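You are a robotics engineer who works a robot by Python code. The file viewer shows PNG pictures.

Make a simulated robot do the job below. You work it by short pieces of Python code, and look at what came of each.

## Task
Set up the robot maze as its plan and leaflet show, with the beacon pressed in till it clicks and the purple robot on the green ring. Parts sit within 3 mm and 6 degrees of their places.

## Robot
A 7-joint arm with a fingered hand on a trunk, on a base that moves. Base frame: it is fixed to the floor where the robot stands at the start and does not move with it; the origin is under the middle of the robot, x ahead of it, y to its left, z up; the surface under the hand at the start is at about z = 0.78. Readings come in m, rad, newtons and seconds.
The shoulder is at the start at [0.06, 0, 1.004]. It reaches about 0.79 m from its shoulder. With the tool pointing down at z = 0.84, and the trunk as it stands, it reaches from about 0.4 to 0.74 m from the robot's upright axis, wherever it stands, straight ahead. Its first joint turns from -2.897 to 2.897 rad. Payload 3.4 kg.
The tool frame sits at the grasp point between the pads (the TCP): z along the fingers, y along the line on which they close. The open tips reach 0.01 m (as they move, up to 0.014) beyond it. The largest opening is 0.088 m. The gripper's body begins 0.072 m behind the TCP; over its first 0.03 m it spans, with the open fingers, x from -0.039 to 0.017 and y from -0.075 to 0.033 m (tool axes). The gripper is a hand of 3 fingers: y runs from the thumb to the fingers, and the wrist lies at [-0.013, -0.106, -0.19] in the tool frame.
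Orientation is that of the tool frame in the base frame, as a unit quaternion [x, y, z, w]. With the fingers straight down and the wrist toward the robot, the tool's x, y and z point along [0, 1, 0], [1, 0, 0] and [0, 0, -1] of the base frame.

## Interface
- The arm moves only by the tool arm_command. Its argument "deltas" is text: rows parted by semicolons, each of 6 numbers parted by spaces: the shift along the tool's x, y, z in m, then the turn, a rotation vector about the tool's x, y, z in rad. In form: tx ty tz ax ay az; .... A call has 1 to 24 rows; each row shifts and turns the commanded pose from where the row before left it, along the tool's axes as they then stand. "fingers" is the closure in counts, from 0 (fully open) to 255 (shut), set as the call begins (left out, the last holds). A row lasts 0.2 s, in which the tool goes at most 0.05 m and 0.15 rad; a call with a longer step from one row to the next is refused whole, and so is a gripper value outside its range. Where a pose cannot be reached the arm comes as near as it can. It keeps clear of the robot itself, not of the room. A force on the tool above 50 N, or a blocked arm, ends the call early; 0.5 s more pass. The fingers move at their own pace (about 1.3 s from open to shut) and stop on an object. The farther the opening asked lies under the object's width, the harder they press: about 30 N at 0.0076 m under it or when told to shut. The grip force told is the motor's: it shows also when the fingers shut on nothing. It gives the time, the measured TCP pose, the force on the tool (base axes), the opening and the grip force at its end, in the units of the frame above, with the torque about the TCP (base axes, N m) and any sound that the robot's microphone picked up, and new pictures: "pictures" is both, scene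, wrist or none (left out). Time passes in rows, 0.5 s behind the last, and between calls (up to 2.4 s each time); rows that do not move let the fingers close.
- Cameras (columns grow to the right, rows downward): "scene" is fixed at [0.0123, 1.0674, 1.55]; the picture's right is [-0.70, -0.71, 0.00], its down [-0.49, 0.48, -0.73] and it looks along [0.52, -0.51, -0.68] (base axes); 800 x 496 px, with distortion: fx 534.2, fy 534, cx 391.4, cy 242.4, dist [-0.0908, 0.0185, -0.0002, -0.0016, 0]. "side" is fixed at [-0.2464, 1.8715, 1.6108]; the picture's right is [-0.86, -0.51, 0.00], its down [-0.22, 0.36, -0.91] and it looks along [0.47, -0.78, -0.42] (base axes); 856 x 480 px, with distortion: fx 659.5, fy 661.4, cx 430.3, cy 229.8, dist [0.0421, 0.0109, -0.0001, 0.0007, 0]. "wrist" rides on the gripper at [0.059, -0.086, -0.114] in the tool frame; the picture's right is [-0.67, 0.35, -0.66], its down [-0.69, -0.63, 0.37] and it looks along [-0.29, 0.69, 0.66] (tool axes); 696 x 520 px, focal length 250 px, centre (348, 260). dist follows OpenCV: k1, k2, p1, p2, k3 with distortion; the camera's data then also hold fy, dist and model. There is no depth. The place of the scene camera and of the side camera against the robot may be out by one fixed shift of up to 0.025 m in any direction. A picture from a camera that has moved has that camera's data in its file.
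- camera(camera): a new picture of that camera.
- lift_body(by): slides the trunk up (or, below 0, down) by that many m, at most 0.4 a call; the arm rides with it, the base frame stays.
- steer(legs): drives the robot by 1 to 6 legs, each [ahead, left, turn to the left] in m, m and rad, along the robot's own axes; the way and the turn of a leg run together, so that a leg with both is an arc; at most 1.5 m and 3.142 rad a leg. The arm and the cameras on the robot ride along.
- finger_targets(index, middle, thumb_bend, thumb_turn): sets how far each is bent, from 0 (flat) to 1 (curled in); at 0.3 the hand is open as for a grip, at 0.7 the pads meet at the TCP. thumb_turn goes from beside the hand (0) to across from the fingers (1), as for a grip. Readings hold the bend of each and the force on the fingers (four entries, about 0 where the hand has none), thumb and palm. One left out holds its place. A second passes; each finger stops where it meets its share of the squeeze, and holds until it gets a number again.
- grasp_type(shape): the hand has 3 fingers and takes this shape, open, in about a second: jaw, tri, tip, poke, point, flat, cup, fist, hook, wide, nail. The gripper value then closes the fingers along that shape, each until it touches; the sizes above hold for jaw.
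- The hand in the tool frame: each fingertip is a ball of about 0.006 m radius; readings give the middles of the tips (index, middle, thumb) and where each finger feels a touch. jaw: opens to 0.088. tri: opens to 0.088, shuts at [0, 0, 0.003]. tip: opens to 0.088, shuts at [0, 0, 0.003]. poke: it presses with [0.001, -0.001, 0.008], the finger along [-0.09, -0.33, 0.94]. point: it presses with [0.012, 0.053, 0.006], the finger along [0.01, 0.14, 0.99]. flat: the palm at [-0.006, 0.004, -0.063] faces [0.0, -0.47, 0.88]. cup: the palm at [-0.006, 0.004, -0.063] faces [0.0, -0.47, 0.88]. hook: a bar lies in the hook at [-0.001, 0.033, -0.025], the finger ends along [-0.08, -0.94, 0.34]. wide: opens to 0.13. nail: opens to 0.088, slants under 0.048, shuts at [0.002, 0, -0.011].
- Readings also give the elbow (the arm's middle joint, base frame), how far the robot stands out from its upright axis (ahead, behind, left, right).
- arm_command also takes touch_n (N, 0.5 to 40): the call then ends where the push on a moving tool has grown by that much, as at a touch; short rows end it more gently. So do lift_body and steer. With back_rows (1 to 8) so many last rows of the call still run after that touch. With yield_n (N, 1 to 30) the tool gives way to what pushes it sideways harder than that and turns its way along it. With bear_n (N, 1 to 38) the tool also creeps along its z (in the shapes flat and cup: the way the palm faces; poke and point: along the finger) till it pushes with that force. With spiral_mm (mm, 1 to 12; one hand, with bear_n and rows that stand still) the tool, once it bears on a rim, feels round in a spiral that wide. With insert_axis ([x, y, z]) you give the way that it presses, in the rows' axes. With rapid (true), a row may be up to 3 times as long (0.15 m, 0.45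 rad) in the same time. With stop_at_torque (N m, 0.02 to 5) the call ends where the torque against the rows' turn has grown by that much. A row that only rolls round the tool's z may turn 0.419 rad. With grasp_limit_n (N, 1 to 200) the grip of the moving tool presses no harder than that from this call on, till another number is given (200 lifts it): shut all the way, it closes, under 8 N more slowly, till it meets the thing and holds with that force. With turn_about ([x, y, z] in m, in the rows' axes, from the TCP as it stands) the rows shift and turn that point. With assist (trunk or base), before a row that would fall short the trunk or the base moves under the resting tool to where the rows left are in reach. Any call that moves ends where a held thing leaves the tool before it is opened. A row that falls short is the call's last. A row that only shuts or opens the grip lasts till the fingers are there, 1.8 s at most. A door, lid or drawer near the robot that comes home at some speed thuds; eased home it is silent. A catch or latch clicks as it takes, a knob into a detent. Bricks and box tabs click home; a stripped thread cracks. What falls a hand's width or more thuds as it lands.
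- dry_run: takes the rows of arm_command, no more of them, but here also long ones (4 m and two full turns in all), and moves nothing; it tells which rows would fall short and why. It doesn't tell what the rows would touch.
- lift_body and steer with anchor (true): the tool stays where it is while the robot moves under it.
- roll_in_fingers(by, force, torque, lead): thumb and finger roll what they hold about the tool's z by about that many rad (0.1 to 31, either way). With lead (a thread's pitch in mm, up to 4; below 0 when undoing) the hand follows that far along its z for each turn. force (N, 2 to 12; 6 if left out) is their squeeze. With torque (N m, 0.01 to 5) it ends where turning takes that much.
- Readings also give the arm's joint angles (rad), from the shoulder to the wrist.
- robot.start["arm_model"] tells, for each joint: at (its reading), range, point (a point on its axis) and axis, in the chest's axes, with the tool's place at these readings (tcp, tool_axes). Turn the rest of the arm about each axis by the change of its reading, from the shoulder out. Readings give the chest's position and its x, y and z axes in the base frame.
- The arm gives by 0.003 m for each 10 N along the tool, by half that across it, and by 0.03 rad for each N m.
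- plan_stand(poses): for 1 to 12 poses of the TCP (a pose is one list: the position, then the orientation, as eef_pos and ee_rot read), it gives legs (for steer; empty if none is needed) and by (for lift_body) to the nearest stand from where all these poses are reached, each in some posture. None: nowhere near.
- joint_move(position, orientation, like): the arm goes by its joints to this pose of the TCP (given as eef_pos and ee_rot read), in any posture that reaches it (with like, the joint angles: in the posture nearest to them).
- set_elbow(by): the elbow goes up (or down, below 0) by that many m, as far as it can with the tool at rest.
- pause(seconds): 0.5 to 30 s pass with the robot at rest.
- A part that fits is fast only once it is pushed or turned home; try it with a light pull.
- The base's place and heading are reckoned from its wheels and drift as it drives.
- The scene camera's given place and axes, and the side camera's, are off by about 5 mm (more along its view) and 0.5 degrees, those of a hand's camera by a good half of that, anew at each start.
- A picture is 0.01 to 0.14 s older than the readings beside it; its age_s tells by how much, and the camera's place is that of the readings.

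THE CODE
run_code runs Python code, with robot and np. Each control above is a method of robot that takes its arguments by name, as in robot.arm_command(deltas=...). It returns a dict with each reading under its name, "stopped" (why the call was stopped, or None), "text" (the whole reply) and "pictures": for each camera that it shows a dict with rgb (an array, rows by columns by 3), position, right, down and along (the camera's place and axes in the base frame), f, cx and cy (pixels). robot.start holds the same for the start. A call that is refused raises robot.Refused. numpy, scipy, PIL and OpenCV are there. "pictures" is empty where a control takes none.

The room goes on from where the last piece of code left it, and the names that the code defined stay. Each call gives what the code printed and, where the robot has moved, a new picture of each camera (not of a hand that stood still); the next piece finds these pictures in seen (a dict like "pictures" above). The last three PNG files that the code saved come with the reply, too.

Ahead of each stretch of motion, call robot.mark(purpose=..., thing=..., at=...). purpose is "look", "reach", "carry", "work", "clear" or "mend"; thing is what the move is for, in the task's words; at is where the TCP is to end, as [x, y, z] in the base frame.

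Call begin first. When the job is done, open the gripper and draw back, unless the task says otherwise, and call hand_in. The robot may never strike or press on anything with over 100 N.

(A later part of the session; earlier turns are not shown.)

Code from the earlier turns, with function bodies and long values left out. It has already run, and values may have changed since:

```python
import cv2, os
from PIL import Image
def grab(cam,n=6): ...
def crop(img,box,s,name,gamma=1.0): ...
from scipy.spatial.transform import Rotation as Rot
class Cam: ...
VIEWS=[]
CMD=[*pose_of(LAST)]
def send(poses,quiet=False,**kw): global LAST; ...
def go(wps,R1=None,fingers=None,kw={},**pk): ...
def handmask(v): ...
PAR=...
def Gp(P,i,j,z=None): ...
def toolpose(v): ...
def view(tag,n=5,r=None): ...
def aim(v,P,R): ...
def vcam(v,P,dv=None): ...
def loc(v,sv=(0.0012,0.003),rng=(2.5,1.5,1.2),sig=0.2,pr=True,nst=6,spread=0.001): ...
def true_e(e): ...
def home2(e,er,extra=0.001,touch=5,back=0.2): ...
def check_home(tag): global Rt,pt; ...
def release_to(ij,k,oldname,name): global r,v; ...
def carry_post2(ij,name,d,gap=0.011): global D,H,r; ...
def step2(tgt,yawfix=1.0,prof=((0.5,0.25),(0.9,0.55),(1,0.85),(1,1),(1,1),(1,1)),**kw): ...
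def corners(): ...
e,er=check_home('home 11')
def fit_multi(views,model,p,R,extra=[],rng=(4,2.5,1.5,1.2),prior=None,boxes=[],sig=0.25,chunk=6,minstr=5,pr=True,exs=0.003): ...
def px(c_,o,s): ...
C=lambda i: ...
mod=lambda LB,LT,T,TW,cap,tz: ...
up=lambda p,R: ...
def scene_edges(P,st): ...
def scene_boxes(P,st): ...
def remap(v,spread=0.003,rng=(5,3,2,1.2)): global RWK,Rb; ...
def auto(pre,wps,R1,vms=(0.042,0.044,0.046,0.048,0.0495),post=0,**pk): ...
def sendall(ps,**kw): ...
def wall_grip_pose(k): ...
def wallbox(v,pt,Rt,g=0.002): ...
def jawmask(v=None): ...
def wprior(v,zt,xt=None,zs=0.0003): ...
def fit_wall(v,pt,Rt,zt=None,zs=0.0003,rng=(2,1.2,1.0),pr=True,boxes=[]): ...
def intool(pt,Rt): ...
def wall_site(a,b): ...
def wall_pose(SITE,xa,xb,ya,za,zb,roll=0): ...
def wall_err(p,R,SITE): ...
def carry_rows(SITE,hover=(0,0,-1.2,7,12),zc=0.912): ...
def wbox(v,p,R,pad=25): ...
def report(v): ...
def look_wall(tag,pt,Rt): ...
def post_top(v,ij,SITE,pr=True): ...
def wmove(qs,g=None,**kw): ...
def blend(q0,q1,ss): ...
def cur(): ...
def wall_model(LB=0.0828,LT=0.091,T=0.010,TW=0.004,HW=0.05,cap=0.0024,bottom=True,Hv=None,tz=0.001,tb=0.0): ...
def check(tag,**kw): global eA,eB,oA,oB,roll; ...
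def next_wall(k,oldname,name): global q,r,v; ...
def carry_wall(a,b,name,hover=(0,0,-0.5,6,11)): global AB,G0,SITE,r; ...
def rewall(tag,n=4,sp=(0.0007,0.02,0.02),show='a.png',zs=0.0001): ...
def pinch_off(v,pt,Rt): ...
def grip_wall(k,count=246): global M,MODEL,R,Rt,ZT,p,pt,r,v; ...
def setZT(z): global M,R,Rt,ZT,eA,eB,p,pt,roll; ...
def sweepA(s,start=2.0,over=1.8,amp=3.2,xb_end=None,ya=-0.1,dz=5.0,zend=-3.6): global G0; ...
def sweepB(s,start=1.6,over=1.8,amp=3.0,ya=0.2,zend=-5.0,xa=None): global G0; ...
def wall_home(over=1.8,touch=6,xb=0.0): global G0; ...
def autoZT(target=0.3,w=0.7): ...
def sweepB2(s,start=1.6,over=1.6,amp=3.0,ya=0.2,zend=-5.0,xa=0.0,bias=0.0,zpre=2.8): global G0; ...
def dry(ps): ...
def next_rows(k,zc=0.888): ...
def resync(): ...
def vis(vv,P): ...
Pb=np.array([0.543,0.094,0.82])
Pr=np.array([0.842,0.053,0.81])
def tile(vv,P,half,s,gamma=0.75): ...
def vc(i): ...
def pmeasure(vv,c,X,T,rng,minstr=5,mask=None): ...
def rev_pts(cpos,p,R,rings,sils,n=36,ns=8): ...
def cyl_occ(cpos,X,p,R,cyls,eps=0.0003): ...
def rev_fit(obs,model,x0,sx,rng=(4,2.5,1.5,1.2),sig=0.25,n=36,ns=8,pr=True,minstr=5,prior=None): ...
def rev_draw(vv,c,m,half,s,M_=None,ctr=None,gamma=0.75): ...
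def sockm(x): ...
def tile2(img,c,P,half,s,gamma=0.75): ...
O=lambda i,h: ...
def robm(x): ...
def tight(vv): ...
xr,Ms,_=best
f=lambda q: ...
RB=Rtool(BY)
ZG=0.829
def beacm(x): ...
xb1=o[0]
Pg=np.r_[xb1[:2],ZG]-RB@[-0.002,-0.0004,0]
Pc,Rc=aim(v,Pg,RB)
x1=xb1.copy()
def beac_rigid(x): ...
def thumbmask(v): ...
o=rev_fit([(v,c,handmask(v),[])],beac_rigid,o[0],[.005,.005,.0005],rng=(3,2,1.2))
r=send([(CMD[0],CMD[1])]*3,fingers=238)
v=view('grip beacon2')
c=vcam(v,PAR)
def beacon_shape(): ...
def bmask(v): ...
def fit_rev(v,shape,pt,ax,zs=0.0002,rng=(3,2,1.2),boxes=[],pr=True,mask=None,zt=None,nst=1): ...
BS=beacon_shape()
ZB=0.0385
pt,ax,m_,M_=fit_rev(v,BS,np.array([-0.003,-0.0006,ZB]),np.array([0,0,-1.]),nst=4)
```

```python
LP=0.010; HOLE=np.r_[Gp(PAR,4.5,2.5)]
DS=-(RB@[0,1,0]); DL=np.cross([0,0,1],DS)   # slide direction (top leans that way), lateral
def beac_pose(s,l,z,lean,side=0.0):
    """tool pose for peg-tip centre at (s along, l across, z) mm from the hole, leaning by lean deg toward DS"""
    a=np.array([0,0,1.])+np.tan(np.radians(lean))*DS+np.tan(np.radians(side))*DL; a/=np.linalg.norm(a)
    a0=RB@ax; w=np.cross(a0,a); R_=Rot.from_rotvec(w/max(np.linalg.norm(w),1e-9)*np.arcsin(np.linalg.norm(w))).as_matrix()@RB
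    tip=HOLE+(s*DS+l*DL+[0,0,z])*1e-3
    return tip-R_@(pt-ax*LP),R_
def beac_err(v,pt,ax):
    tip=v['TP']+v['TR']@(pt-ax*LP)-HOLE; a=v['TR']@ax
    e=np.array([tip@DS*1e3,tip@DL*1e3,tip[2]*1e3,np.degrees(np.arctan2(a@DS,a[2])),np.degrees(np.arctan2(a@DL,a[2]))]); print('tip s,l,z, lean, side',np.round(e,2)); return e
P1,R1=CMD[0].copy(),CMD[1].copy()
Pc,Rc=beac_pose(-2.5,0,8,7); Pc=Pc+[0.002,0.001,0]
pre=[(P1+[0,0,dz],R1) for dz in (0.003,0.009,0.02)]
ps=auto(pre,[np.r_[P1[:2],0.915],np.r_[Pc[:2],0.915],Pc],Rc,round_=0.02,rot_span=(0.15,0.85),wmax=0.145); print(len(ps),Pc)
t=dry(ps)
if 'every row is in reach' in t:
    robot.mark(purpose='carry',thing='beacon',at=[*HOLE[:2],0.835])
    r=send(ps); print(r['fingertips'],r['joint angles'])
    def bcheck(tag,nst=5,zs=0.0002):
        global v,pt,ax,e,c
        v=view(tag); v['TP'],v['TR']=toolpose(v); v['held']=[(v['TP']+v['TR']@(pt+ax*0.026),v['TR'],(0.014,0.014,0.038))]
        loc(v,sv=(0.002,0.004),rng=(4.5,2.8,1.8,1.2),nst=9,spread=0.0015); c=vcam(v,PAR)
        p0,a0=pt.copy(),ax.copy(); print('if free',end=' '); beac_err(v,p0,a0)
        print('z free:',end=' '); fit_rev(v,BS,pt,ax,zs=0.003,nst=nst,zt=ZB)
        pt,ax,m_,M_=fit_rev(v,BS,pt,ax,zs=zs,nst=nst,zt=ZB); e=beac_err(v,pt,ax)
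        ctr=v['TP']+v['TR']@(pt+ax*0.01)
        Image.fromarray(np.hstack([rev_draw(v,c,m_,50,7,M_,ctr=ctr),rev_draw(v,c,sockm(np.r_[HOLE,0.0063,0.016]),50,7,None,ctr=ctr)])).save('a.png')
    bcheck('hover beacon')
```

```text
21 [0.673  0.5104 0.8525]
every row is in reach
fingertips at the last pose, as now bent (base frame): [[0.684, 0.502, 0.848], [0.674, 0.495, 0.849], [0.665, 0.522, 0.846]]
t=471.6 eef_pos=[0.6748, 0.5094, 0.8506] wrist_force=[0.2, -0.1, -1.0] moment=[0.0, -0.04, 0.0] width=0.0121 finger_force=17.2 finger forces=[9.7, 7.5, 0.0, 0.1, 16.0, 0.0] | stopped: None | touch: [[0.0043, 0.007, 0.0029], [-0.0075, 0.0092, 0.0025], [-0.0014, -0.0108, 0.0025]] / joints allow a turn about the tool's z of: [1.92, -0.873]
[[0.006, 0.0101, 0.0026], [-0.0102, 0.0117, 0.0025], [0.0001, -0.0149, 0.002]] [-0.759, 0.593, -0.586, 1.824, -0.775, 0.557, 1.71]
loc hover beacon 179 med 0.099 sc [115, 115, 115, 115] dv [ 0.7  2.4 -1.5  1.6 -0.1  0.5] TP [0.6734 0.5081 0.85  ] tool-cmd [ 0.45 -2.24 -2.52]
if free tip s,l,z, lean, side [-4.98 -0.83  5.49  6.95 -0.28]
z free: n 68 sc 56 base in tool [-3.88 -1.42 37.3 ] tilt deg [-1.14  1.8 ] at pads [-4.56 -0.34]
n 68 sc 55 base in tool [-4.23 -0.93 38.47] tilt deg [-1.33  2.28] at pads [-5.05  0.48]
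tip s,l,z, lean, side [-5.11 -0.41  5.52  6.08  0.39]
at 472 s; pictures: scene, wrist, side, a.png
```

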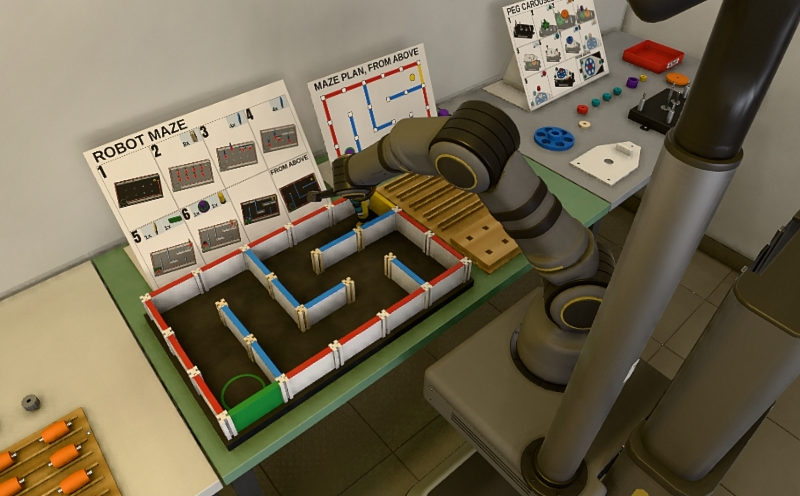

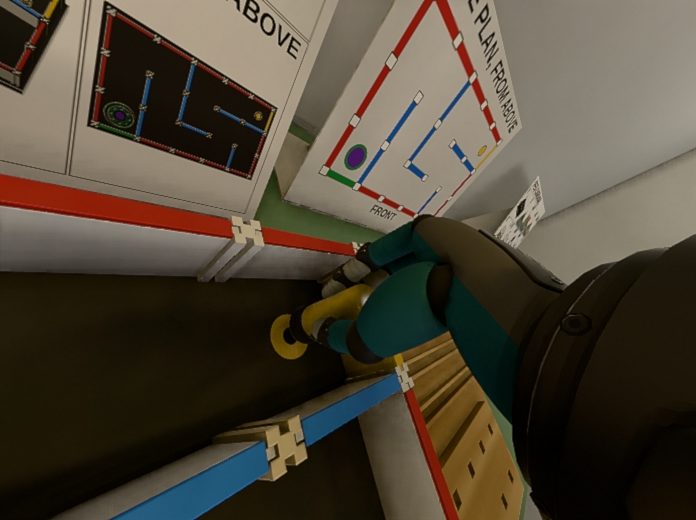

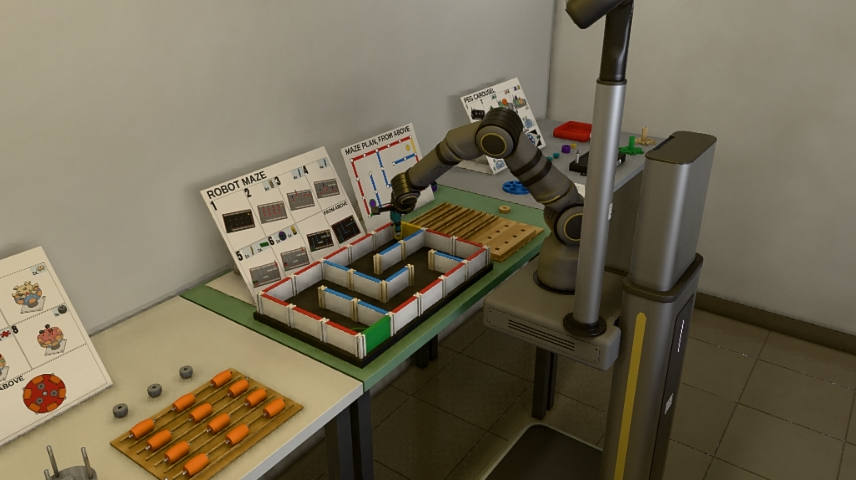

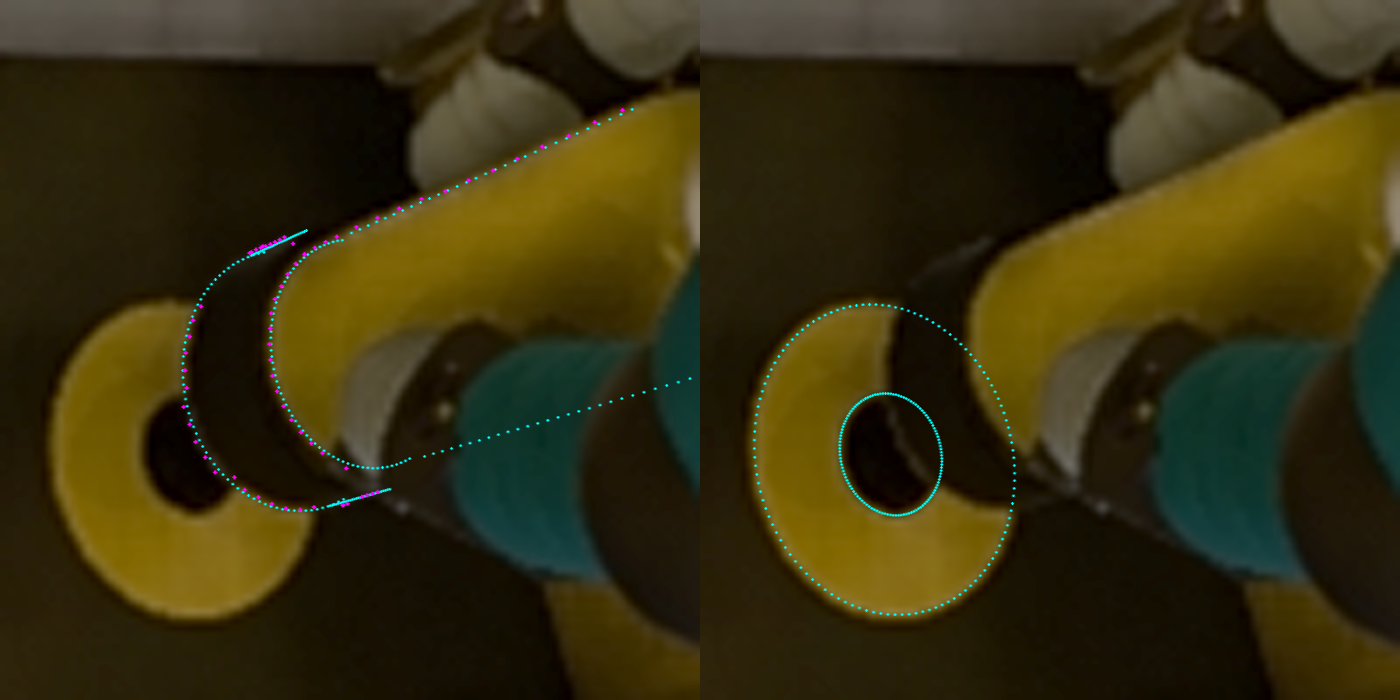

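```python
def bmove(qs,**kw): return send([aim(v,*beac_pose(*q_)) for q_ in qs],**kw)
robot.mark(purpose='work',thing='beacon',at=[*HOLE[:2],0.835])
qs=[(-3.6,-0.2,4.2,6.5),(-2.4,0,2.8,7),(-2.2,0,1.8,7),(-2.2,0,0.9,7),(-2.2,0,0.1,7),(-2.2,0,-0.7,7)]
r=bmove(qs+[qs[-1]]*3,touch_n=3)
if r['stopped']: resync()
bcheck('touch beacon')
```

```text
t=473.6 eef_pos=[0.6701, 0.5119, 0.8439] wrist_force=[0.0, -0.8, -0.2] moment=[-0.01, 0.01, -0.01] width=0.0121 finger_force=16.9 finger forces=[10.0, 7.9, 0.0, 0.0, 16.2, 0.0] | stopped: None | mean force: [0.09, 0.03, -0.09] / touch: [[0.0042, 0.0067, 0.0032], [-0.0076, 0.0092, 0.0035], [-0.0015, -0.0114, 0.0022]] / joints allow a turn about the tool's z of: [2.094, -0.873]
loc touch beacon 180 med 0.061 sc [135, 135, 135, 135] dv [-0.4  0.7 -1.1  0.1 -1.5  0.2] TP [0.6693 0.5113 0.8438] tool-cmd [-1.27 -1.87 -2.35]
if free tip s,l,z, lean, side [-0.81  1.41 -0.49  7.   -0.41]
z free: n 60 sc 50 base in tool [-4.02 -1.37 37.61] tilt deg [-1.17  2.14] at pads [-4.72 -0.08]
n 59 sc 49 base in tool [-4.26 -1.02 38.47] tilt deg [-1.37  2.52] at pads [-5.11  0.54]
tip s,l,z, lean, side [-0.69  1.43 -0.51  6.77 -0.37]
at 474 s; pictures: scene, wrist, side, a.png
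```

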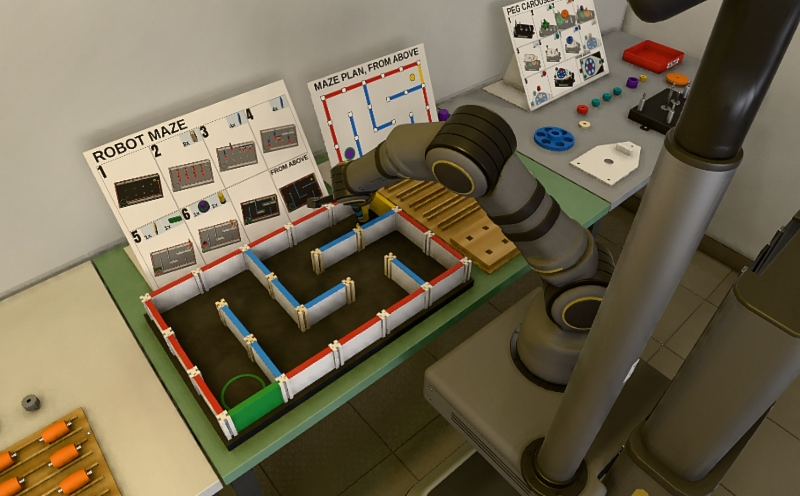

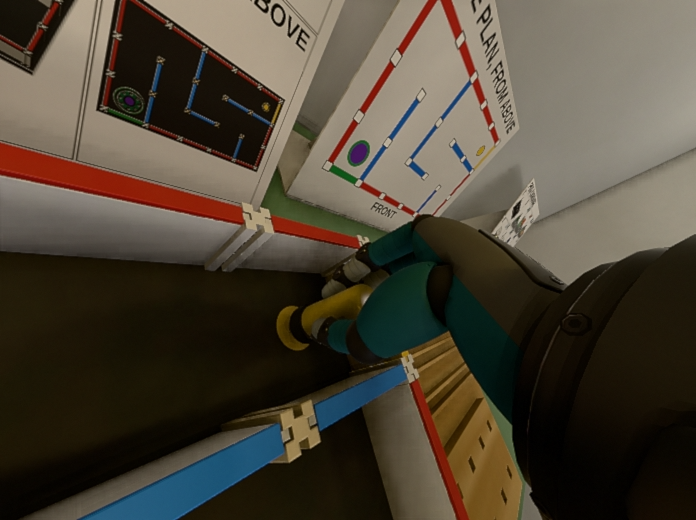

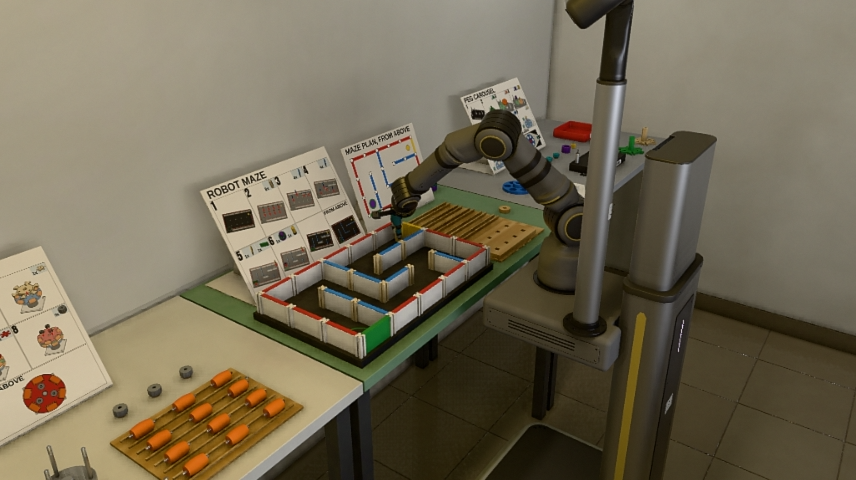

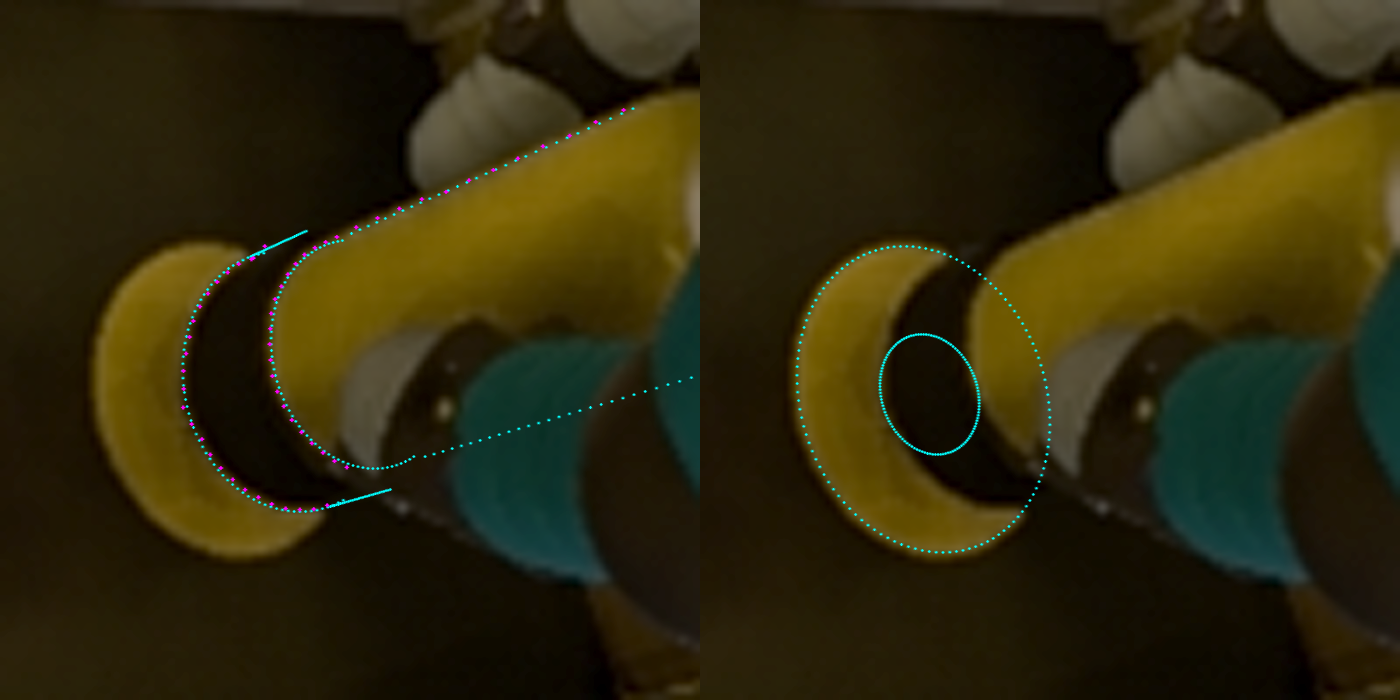

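```python
qs=[(-1.2,0.4,-0.7,7),(-1.3,0,-1.3,7),(-1.3,0,-2.1,7),(-1.3,0,-2.9,7)]
r=bmove(qs+[qs[-1]]*3,touch_n=3)
if r['stopped']: resync()
bcheck('touch2 beacon')
```

```text
t=475.7 eef_pos=[0.6722, 0.5121, 0.8402] wrist_force=[0.6, 0.0, -0.5] moment=[0.07, 0.02, 0.0] width=0.0103 finger_force=13.5 finger forces=[10.8, 8.4, 0.0, 0.0, 14.5, 0.0] | stopped: None | mean force: [-0.71, 1.08, 1.02] / touch: [[0.0034, 0.0068, 0.0029], [-0.0094, 0.0091, 0.0024], [-0.0006, -0.0103, 0.0023]] / joints allow a turn about the tool's z of: [2.094, -3.665]
loc touch2 beacon 180 med 0.107 sc [123, 122, 122, 122] dv [ 0.2  1.2 -0.8  0.1 -0.7  0.7] TP [0.6716 0.5108 0.8412] tool-cmd [-0.09 -2.73 -2.53]
if free tip s,l,z, lean, side [-2.88 -0.48 -3.07  7.19  0.17]
z free: n 65 sc 58 base in tool [-4.89 -2.74 37.69] tilt deg [-0.56  4.98] at pads [-5.23  0.26]
n 65 sc 57 base in tool [-5.12 -2.45 38.45] tilt deg [-0.7   5.34] at pads [-5.55  0.84]
tip s,l,z, lean, side [-0.97  0.49 -3.32  4.38 -0.5 ]
at 476 s; pictures: scene, wrist, side, a.png
```

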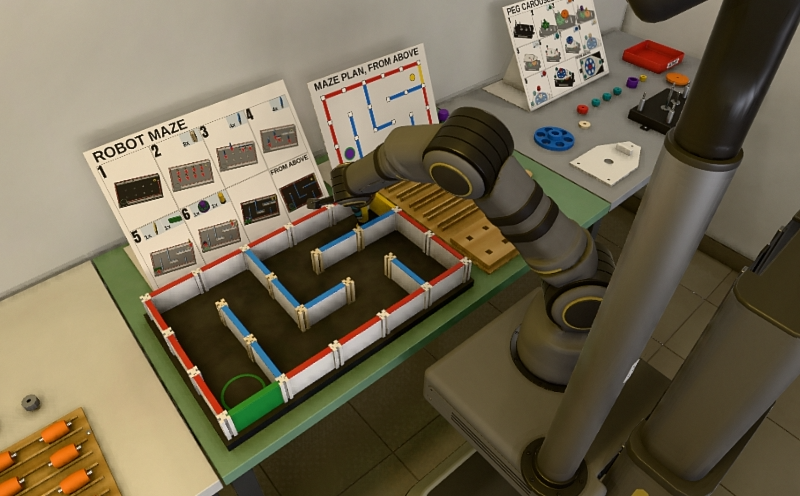

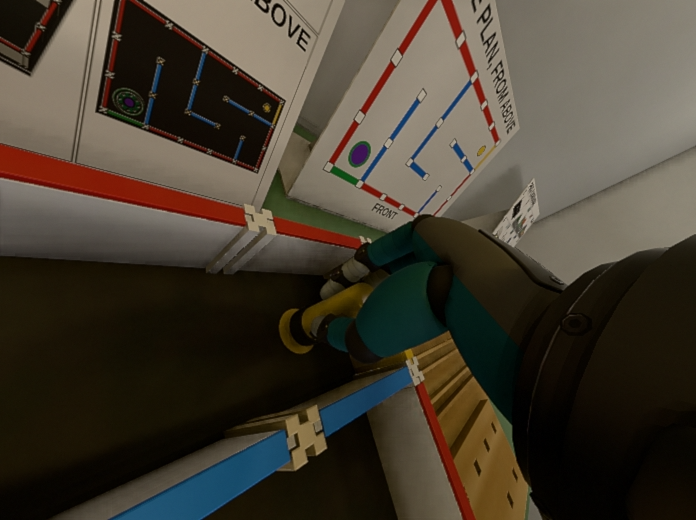

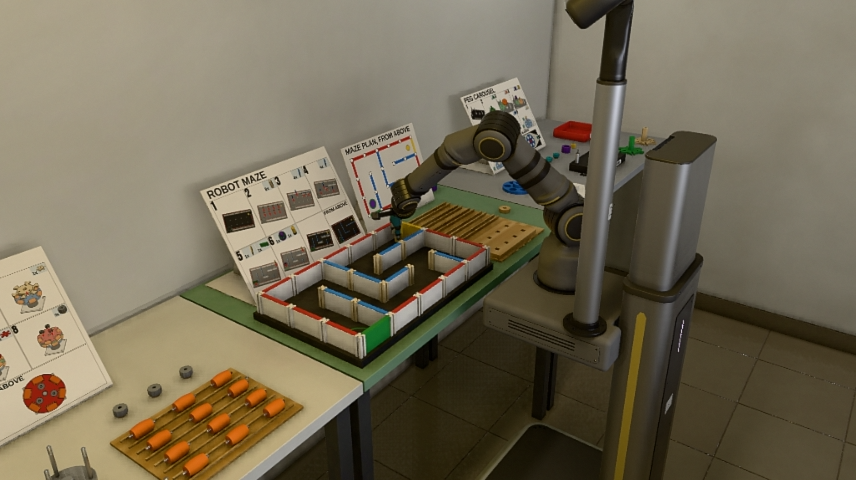

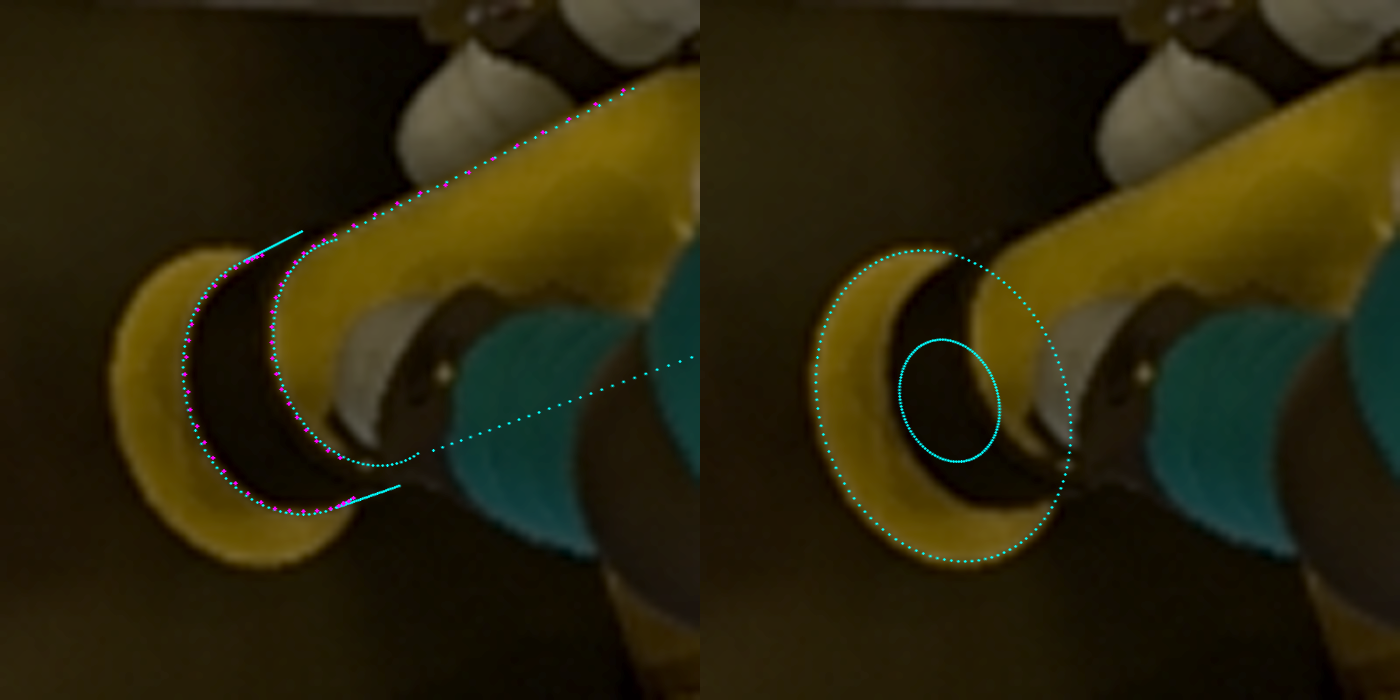

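```python
print(r['fingertips'])
qs=[(-0.3,0.4,-3.5,3.4),(0.1,0.3,-3.9,2.0),(0.2,0.3,-4.6,0.6),(0.2,0.3,-5.6,-0.3),(0.2,0.3,-6.6,-0.5),(0.2,0.3,-7.6,-0.5)]
r=bmove(qs+[qs[-1]]*3,touch_n=6); print(r['fingertips'])
if r['stopped']: resync()
bcheck('in beacon')
```

```text
[[0.0064, 0.009, 0.0026], [-0.0096, 0.0129, 0.0044], [0.0006, -0.0139, 0.0027]]
t=477.9 eef_pos=[0.6738, 0.511, 0.8365] wrist_force=[0.2, -0.2, -0.2] moment=[-0.04, -0.05, 0.02] width=0.012 finger_force=15.9 finger forces=[12.2, 10.5, 0.1, 0.0, 14.1, 0.0] | stopped: None | mean force: [0.56, -0.59, -0.13] / touch: [[0.0033, 0.007, 0.0038], [-0.0083, 0.0099, 0.0037], [-0.0007, -0.0117, 0.002]] / joints allow a turn about the tool's z of: [1.745, -0.873]
[[0.0049, 0.0087, 0.0024], [-0.0095, 0.0134, 0.0033], [0.0006, -0.0139, 0.0027]]
loc in beacon 182 med 0.086 sc [119, 119, 119, 119] dv [ 1.1  0.5 -1.  -0.6 -0.2  0. ] TP [0.6726 0.5093 0.8372] tool-cmd [-0.78 -1.9  -2.53]
if free tip s,l,z, lean, side [ 1.42  0.32 -7.6  -0.63 -0.03]
z free: n 80 sc 66 base in tool [-4.96 -1.82 37.53] tilt deg [-1.84  2.16] at pads [-6.06 -0.52]
n 80 sc 65 base in tool [-5.22 -1.49 38.4 ] tilt deg [-2.02  2.6 ] at pads [-6.47  0.11]
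tip s,l,z, lean, side [-0.02  0.2  -7.46  2.11  1.27]
at 478 s; pictures: scene, wrist, side, a.png
```

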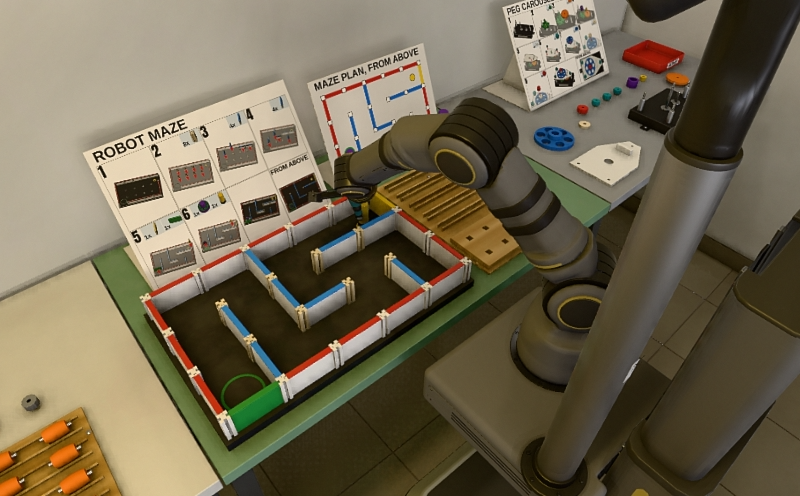

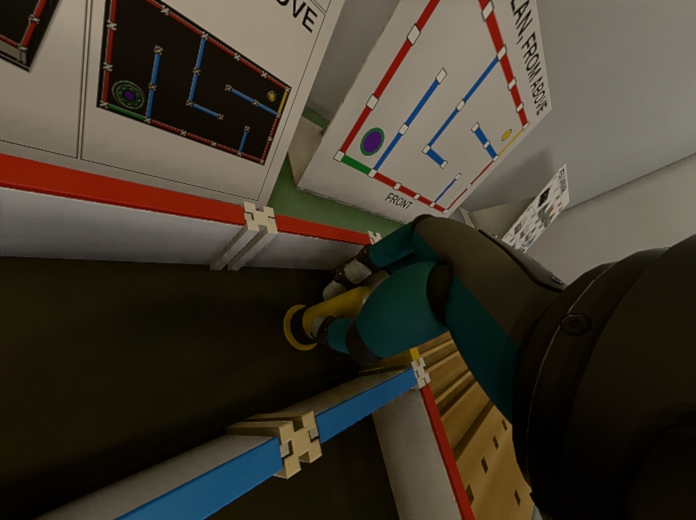

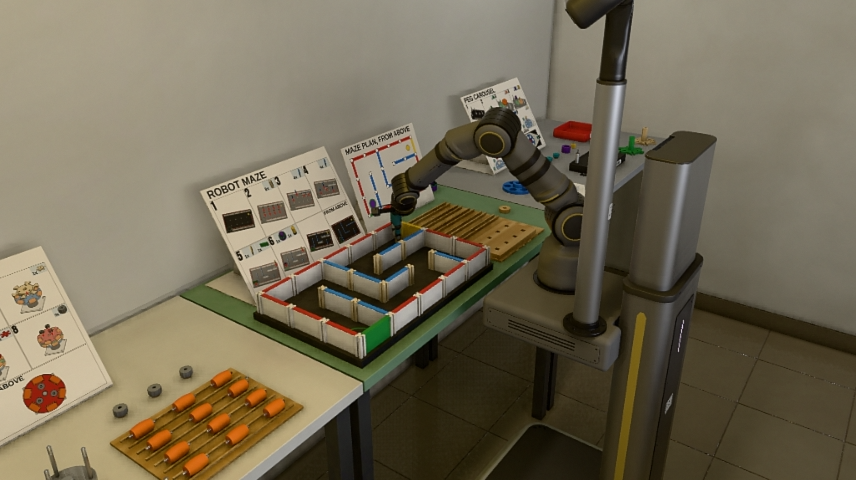

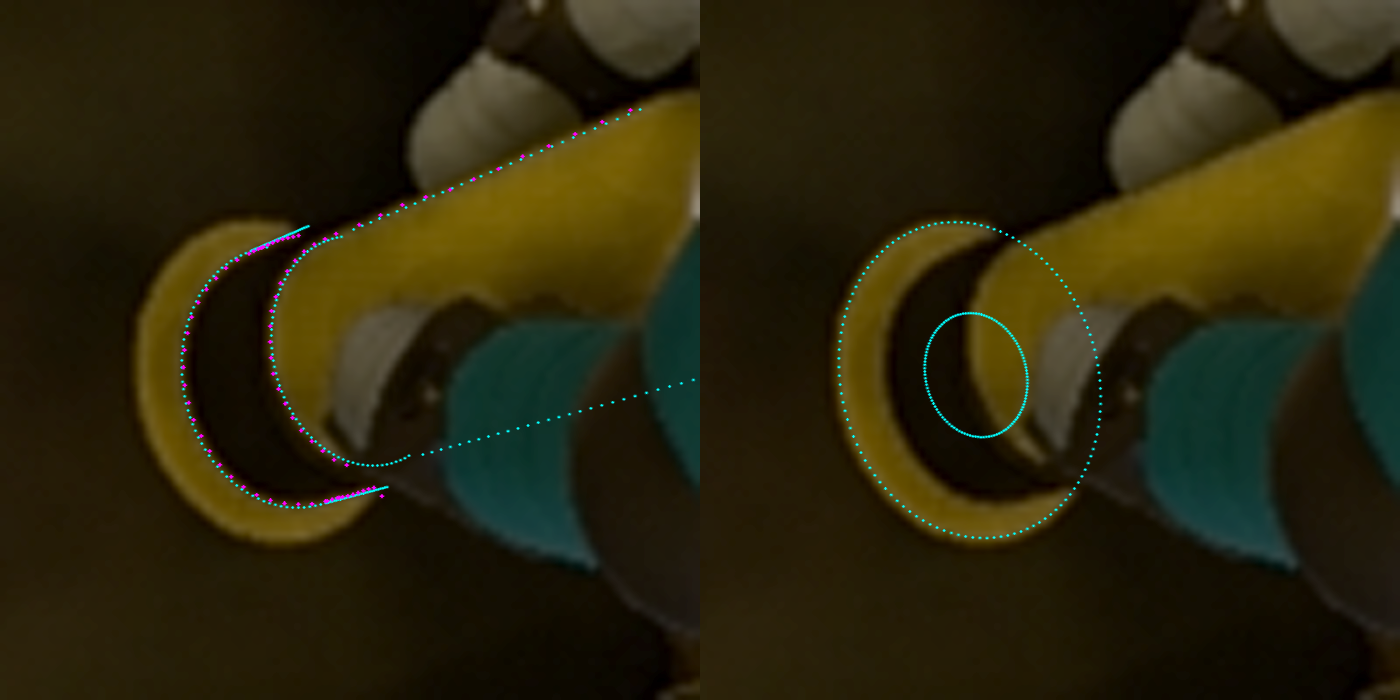

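```python
qs=[(0,0.1,-7.9,1.0,0.6),(0,0,-8.7,0.3,0.2)]+[(0,0,z_,0.2,0.1) for z_ in (-9.6,-10.5,-11.4,-12.3,-13.2,-14.1,-15)]
r=bmove(qs+[qs[-1]]*2,touch_n=16); print(r['text'])
if r['stopped']: resync()
bcheck('press beacon',zs=0.003)
```

```text
t=480.7 eef_pos=[0.6771, 0.5105, 0.8312] wrist_force=[5.0, 4.0, 4.5] moment=[0.0, -0.07, 0.04] width=0.0113 finger_force=19.7 finger forces=[16.3, 12.5, 0.0, 0.0, 16.0, 0.1] | stopped: None | mean force: [2.52, 2.66, 5.71] / touch: [[0.0023, 0.0052, 0.0032], [-0.0096, 0.0104, 0.0029], [-0.0026, -0.0102, 0.0028]] / joints allow a turn about the tool's z of: [1.571, -2.967] / heard: snap
t: 480.7
eef_pos: [0.6771, 0.5105, 0.8312]
ee_rot: [0.938, 0.345, -0.006, 0.027]
wrist_force: [5.0, 4.0, 4.5]
mean force: [2.52, 2.66, 5.71]
moment: [0.0, -0.07, 0.04]
width: 0.0113
finger_force: 19.7
shape: jaw
bend: [0.71, 0.63, 0.62, 1.0]
finger forces: [16.3, 12.5, 0.0, 0.0, 16.0, 0.1]
fingertips: [[0.0049, 0.0061, 0.0025], [-0.0091, 0.0137, 0.0025], [-0.0012, -0.0136, 0.0021]]
touch: [[0.0023, 0.0052, 0.0032], [-0.0096, 0.0104, 0.0029], [-0.0026, -0.0102, 0.0028]]
joint angles: [-0.625, 0.62, -0.475, 1.758, -0.654, 0.567, 1.557]
elbow: [0.3435, 0.6044, 1.1981]
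joints allow a turn about the tool's z of: [1.571, -2.967]
trunk travel left (down, up): [-0.477, 0.113]
robot x, y, heading: [0.123, 0.5369, -0.09]
stands out: [0.588, 0.258, 0.269, 0.262]
chest position: [0.1249, 0.5377, 1.0032]
chest axes: [[0.996, -0.0898, 0.0003], [0.0898, 0.996, -0.0012], [-0.0002, 0.0012, 1.0]]
heard: snap
loc press beacon 174 med 0.055 sc [132, 132, 132, 132] dv [ 0.2  1.3 -0.5 -0.6  1.5  1. ] TP [0.6762 0.5102 0.8325] tool-cmd [ 0.85 -0.56  0.33]
if free tip s,l,z, lean, side [  0.01  -2.37 -12.17   0.15   0.41]
z free: n 80 sc 69 base in tool [-7.63 -1.59 35.88] tilt deg [-1.62  2.42] at pads [-8.56 -0.21]
n 80 sc 69 base in tool [-7.63 -1.59 35.88] tilt deg [-1.62  2.42] at pads [-8.56 -0.21]
tip s,l,z, lean, side [ 0.2   0.03 -9.59  0.32  0.01]
at 481 s; pictures: scene, wrist, side, a.png
```

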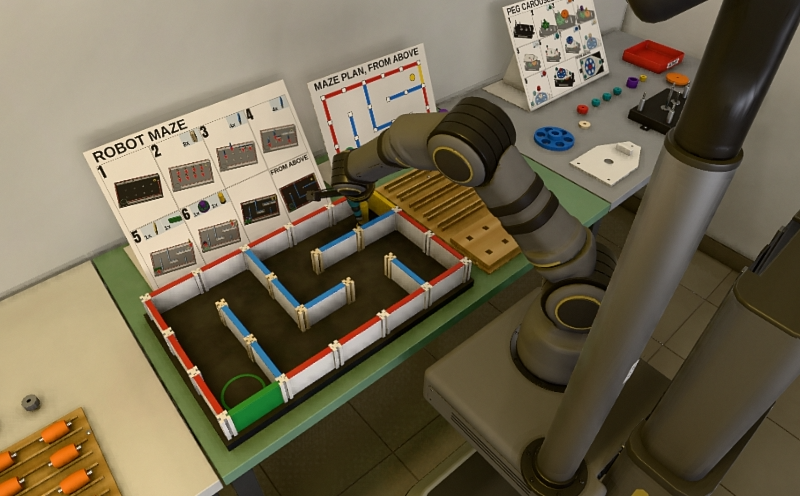

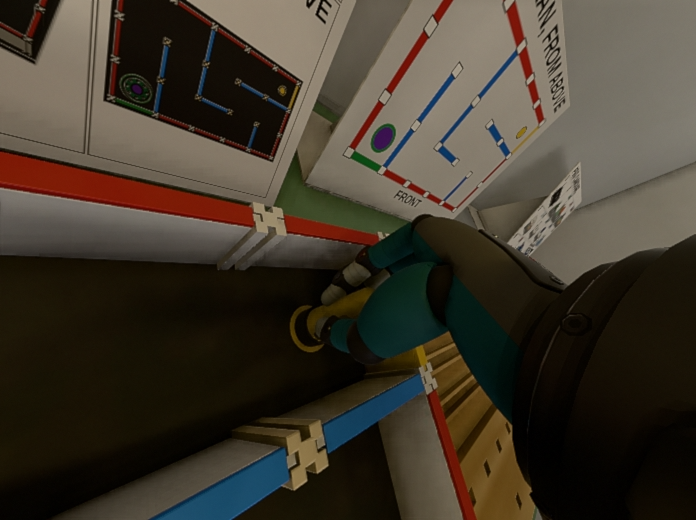

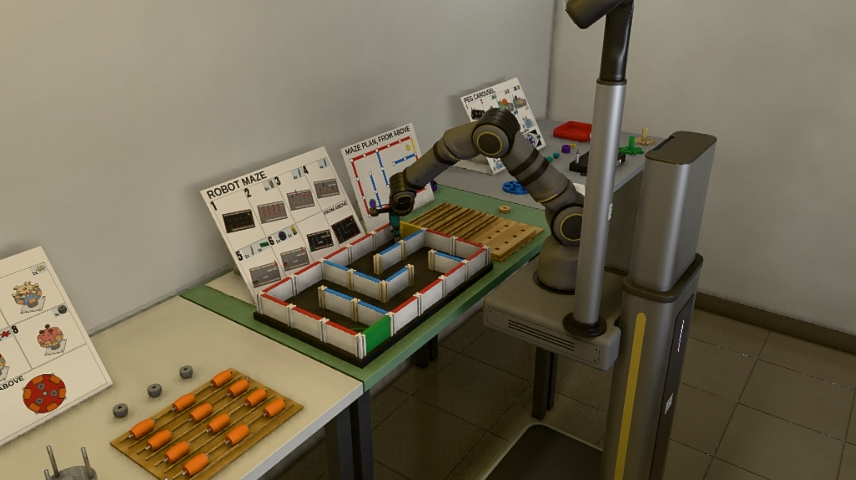

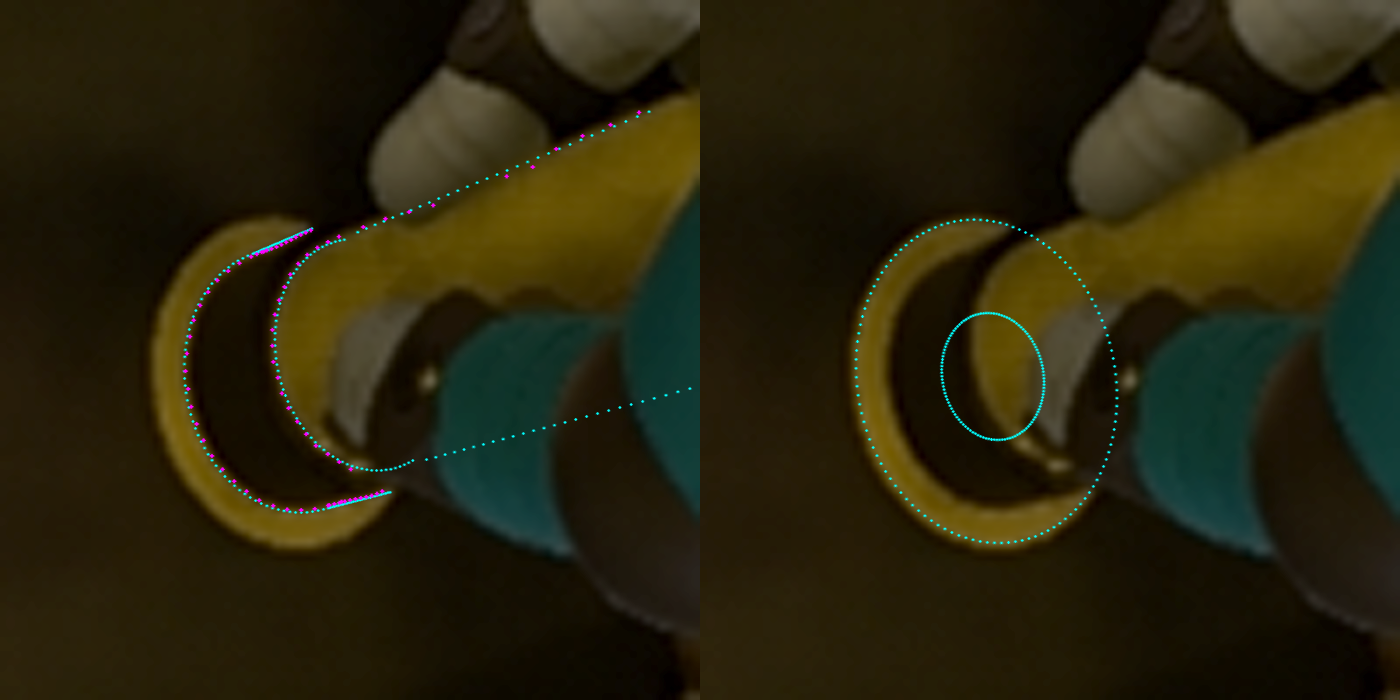

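```python
P1,R1=CMD[0].copy(),CMD[1].copy()
ps=[(P1+[0,0,dz],R1) for dz in (0.0015,0.003,0.0042)]
r=send(ps+[ps[-1]]*3,touch_n=11)
if r['stopped']: resync()
ZB=pt[2]; bcheck('pull beacon',zs=0.003)
```

```text
t=482.1 eef_pos=[0.6774, 0.5107, 0.8316] wrist_force=[3.0, 1.8, -2.9] moment=[0.01, -0.03, 0.05] width=0.0113 finger_force=20.6 finger forces=[19.0, 13.4, 0.0, 0.0, 15.7, 0.0] | stopped: None | mean force: [2.61, 1.54, -1.61] / touch: [[0.0023, 0.0048, 0.0033], [-0.0066, 0.0106, 0.0031], [-0.0027, -0.0089, 0.0019]] / joints allow a turn about the tool's z of: [1.571, -2.967]
loc pull beacon 174 med 0.071 sc [131, 131, 131, 131] dv [ 0.1  0.6 -0.8  0.9 -0.3  1.2] TP [0.6766 0.5105 0.8329] tool-cmd [ 1.25 -0.25 -3.46]
if free tip s,l,z, lean, side [ 0.3  -0.37 -9.16  0.18 -0.11]
z free: n 80 sc 71 base in tool [-8.11 -1.4  36.58] tilt deg [-1.81  2.39] at pads [-9.17 -0.01]
n 80 sc 71 base in tool [-8.11 -1.4  36.58] tilt deg [-1.81  2.39] at pads [-9.17 -0.01]
tip s,l,z, lean, side [ 0.07  0.1  -9.84  0.22  0.07]
at 482 s; pictures: scene, wrist, side, a.png
```

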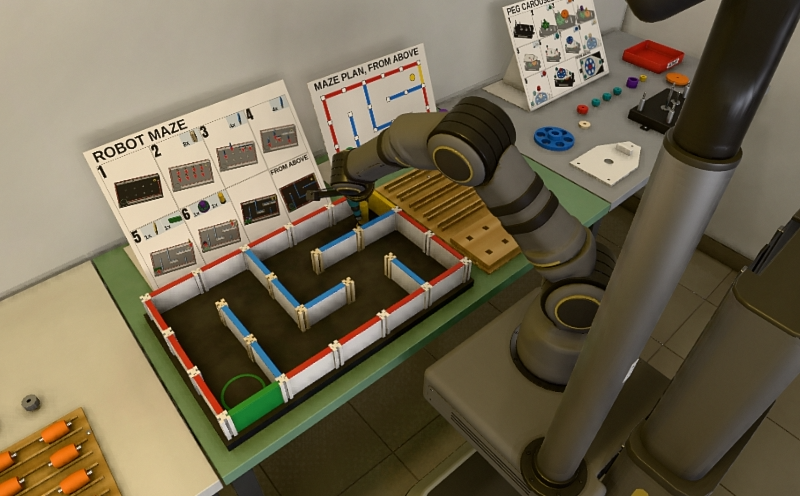

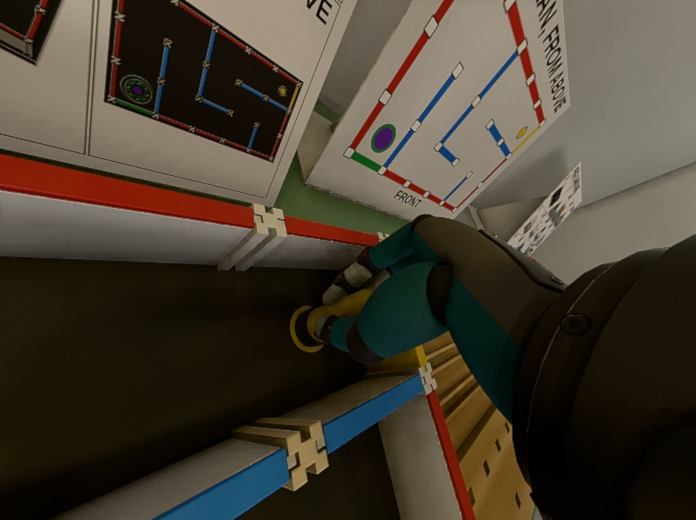

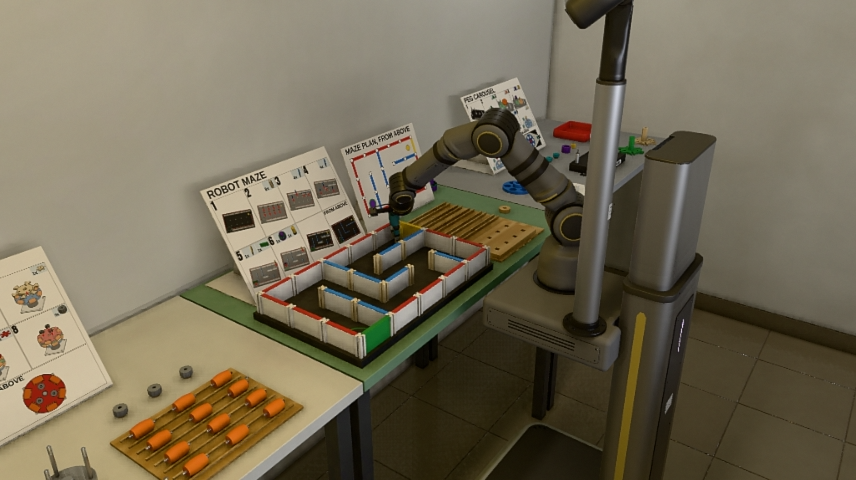

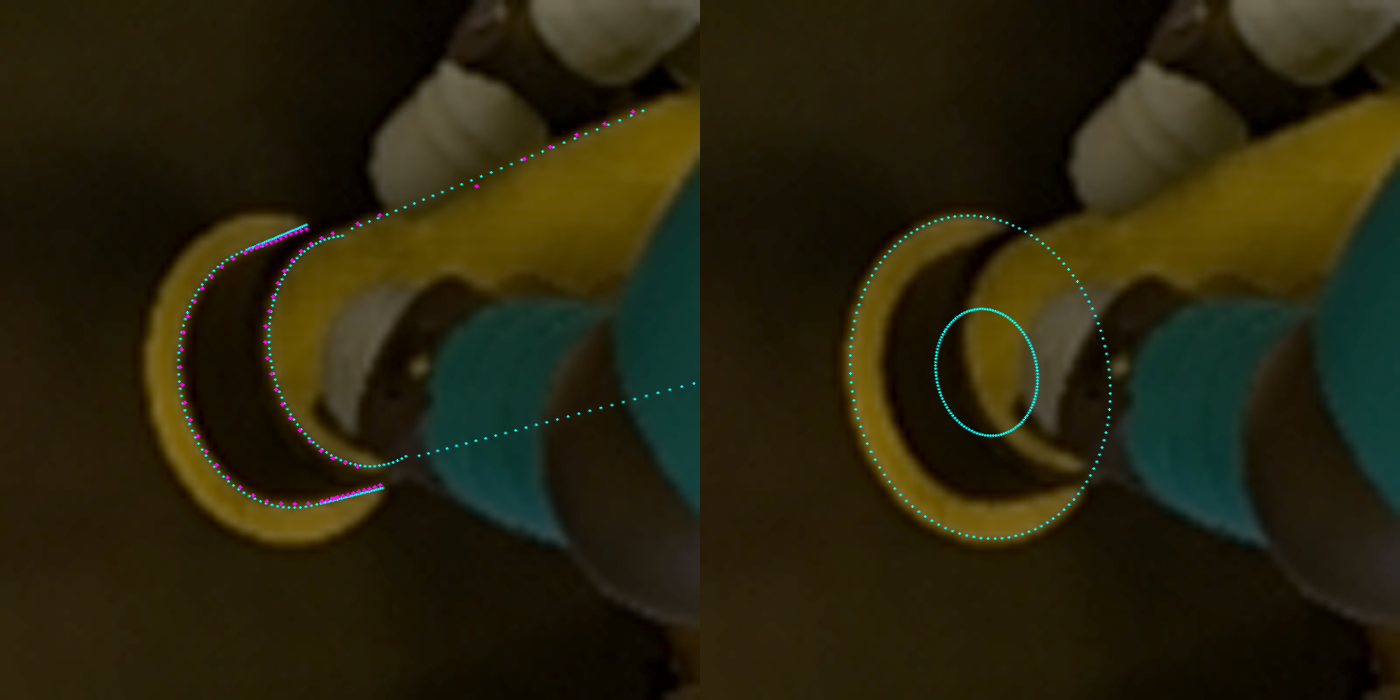

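```python
pd_,_=grab('side',8); ps_,_=grab('scene',8)
crop(pd_['rgb'],(380,230,760,480),3,'a.png',0.55); crop(ps_['rgb'],(380,170,800,496),3,'b.png',0.55)
ii=[i for i,x in enumerate(VIEWS) if x['tag'] in('above beacon','at beacon','grip beacon')]
ob=[(VIEWS[i],vc(i),tight(VIEWS[i]),[]) for i in [132,133,79,80,81,89,90,91,49,50,51]+ii]
def robm(x):
    bx,by,z0,rh,zh,rk,zk=x
    return np.array([bx,by,0]),np.eye(3),[(rh,z0),(rk,zk)],[(rh,z0+0.002,zh-0.002),(rk,zh+0.012,zk-0.002)],[(rh,z0,zh),(rk,zh,zk)]
xr2,Ms,_=rev_fit(ob,robm,xr,[.01,.01,.001,.005,1e-5,.005,.005],rng=(4,3,2,1.2))
Image.fromarray(np.hstack([rev_draw(ob[i][0],ob[i][1],robm(xr2),40,8,Ms[i],ctr=Pr) for i in (11,12)])).save('c.png')
print([ (x['tag'],x['r']['stands out'],x['r']['robot x, y, heading']) for x in VIEWS if x['tag'] in ('stand1','stand2','hover blue wall (4,0)-(4,1)','above beacon','at r4')]); print(robot.start['stands out'])
```

```text
n 948 med 0.203 x [847.83  42.73 778.12  26.52 802.    14.06 821.78] sd [0.34 0.18 0.19 0.06 0.01 0.04 0.12]
[('stand1', [0.567, 0.245, 0.268, 0.263], [0.043, 0.5422, -0.086]), ('at r4', [0.448, 0.245, 0.268, 0.263], [0.0429, 0.542, -0.086]), ('stand2', [0.543, 0.258, 0.453, 0.262], [0.123, 0.5369, -0.09]), ('hover blue wall (4,0)-(4,1)', [0.401, 0.258, 0.268, 0.262], [0.1229, 0.5369, -0.09]), ('above beacon', [0.495, 0.258, 0.268, 0.458], [0.1229, 0.5369, -0.09])]
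[0.567, 0.245, 0.268, 0.236]
at 482 s; pictures: a.png, b.png, c.png
```

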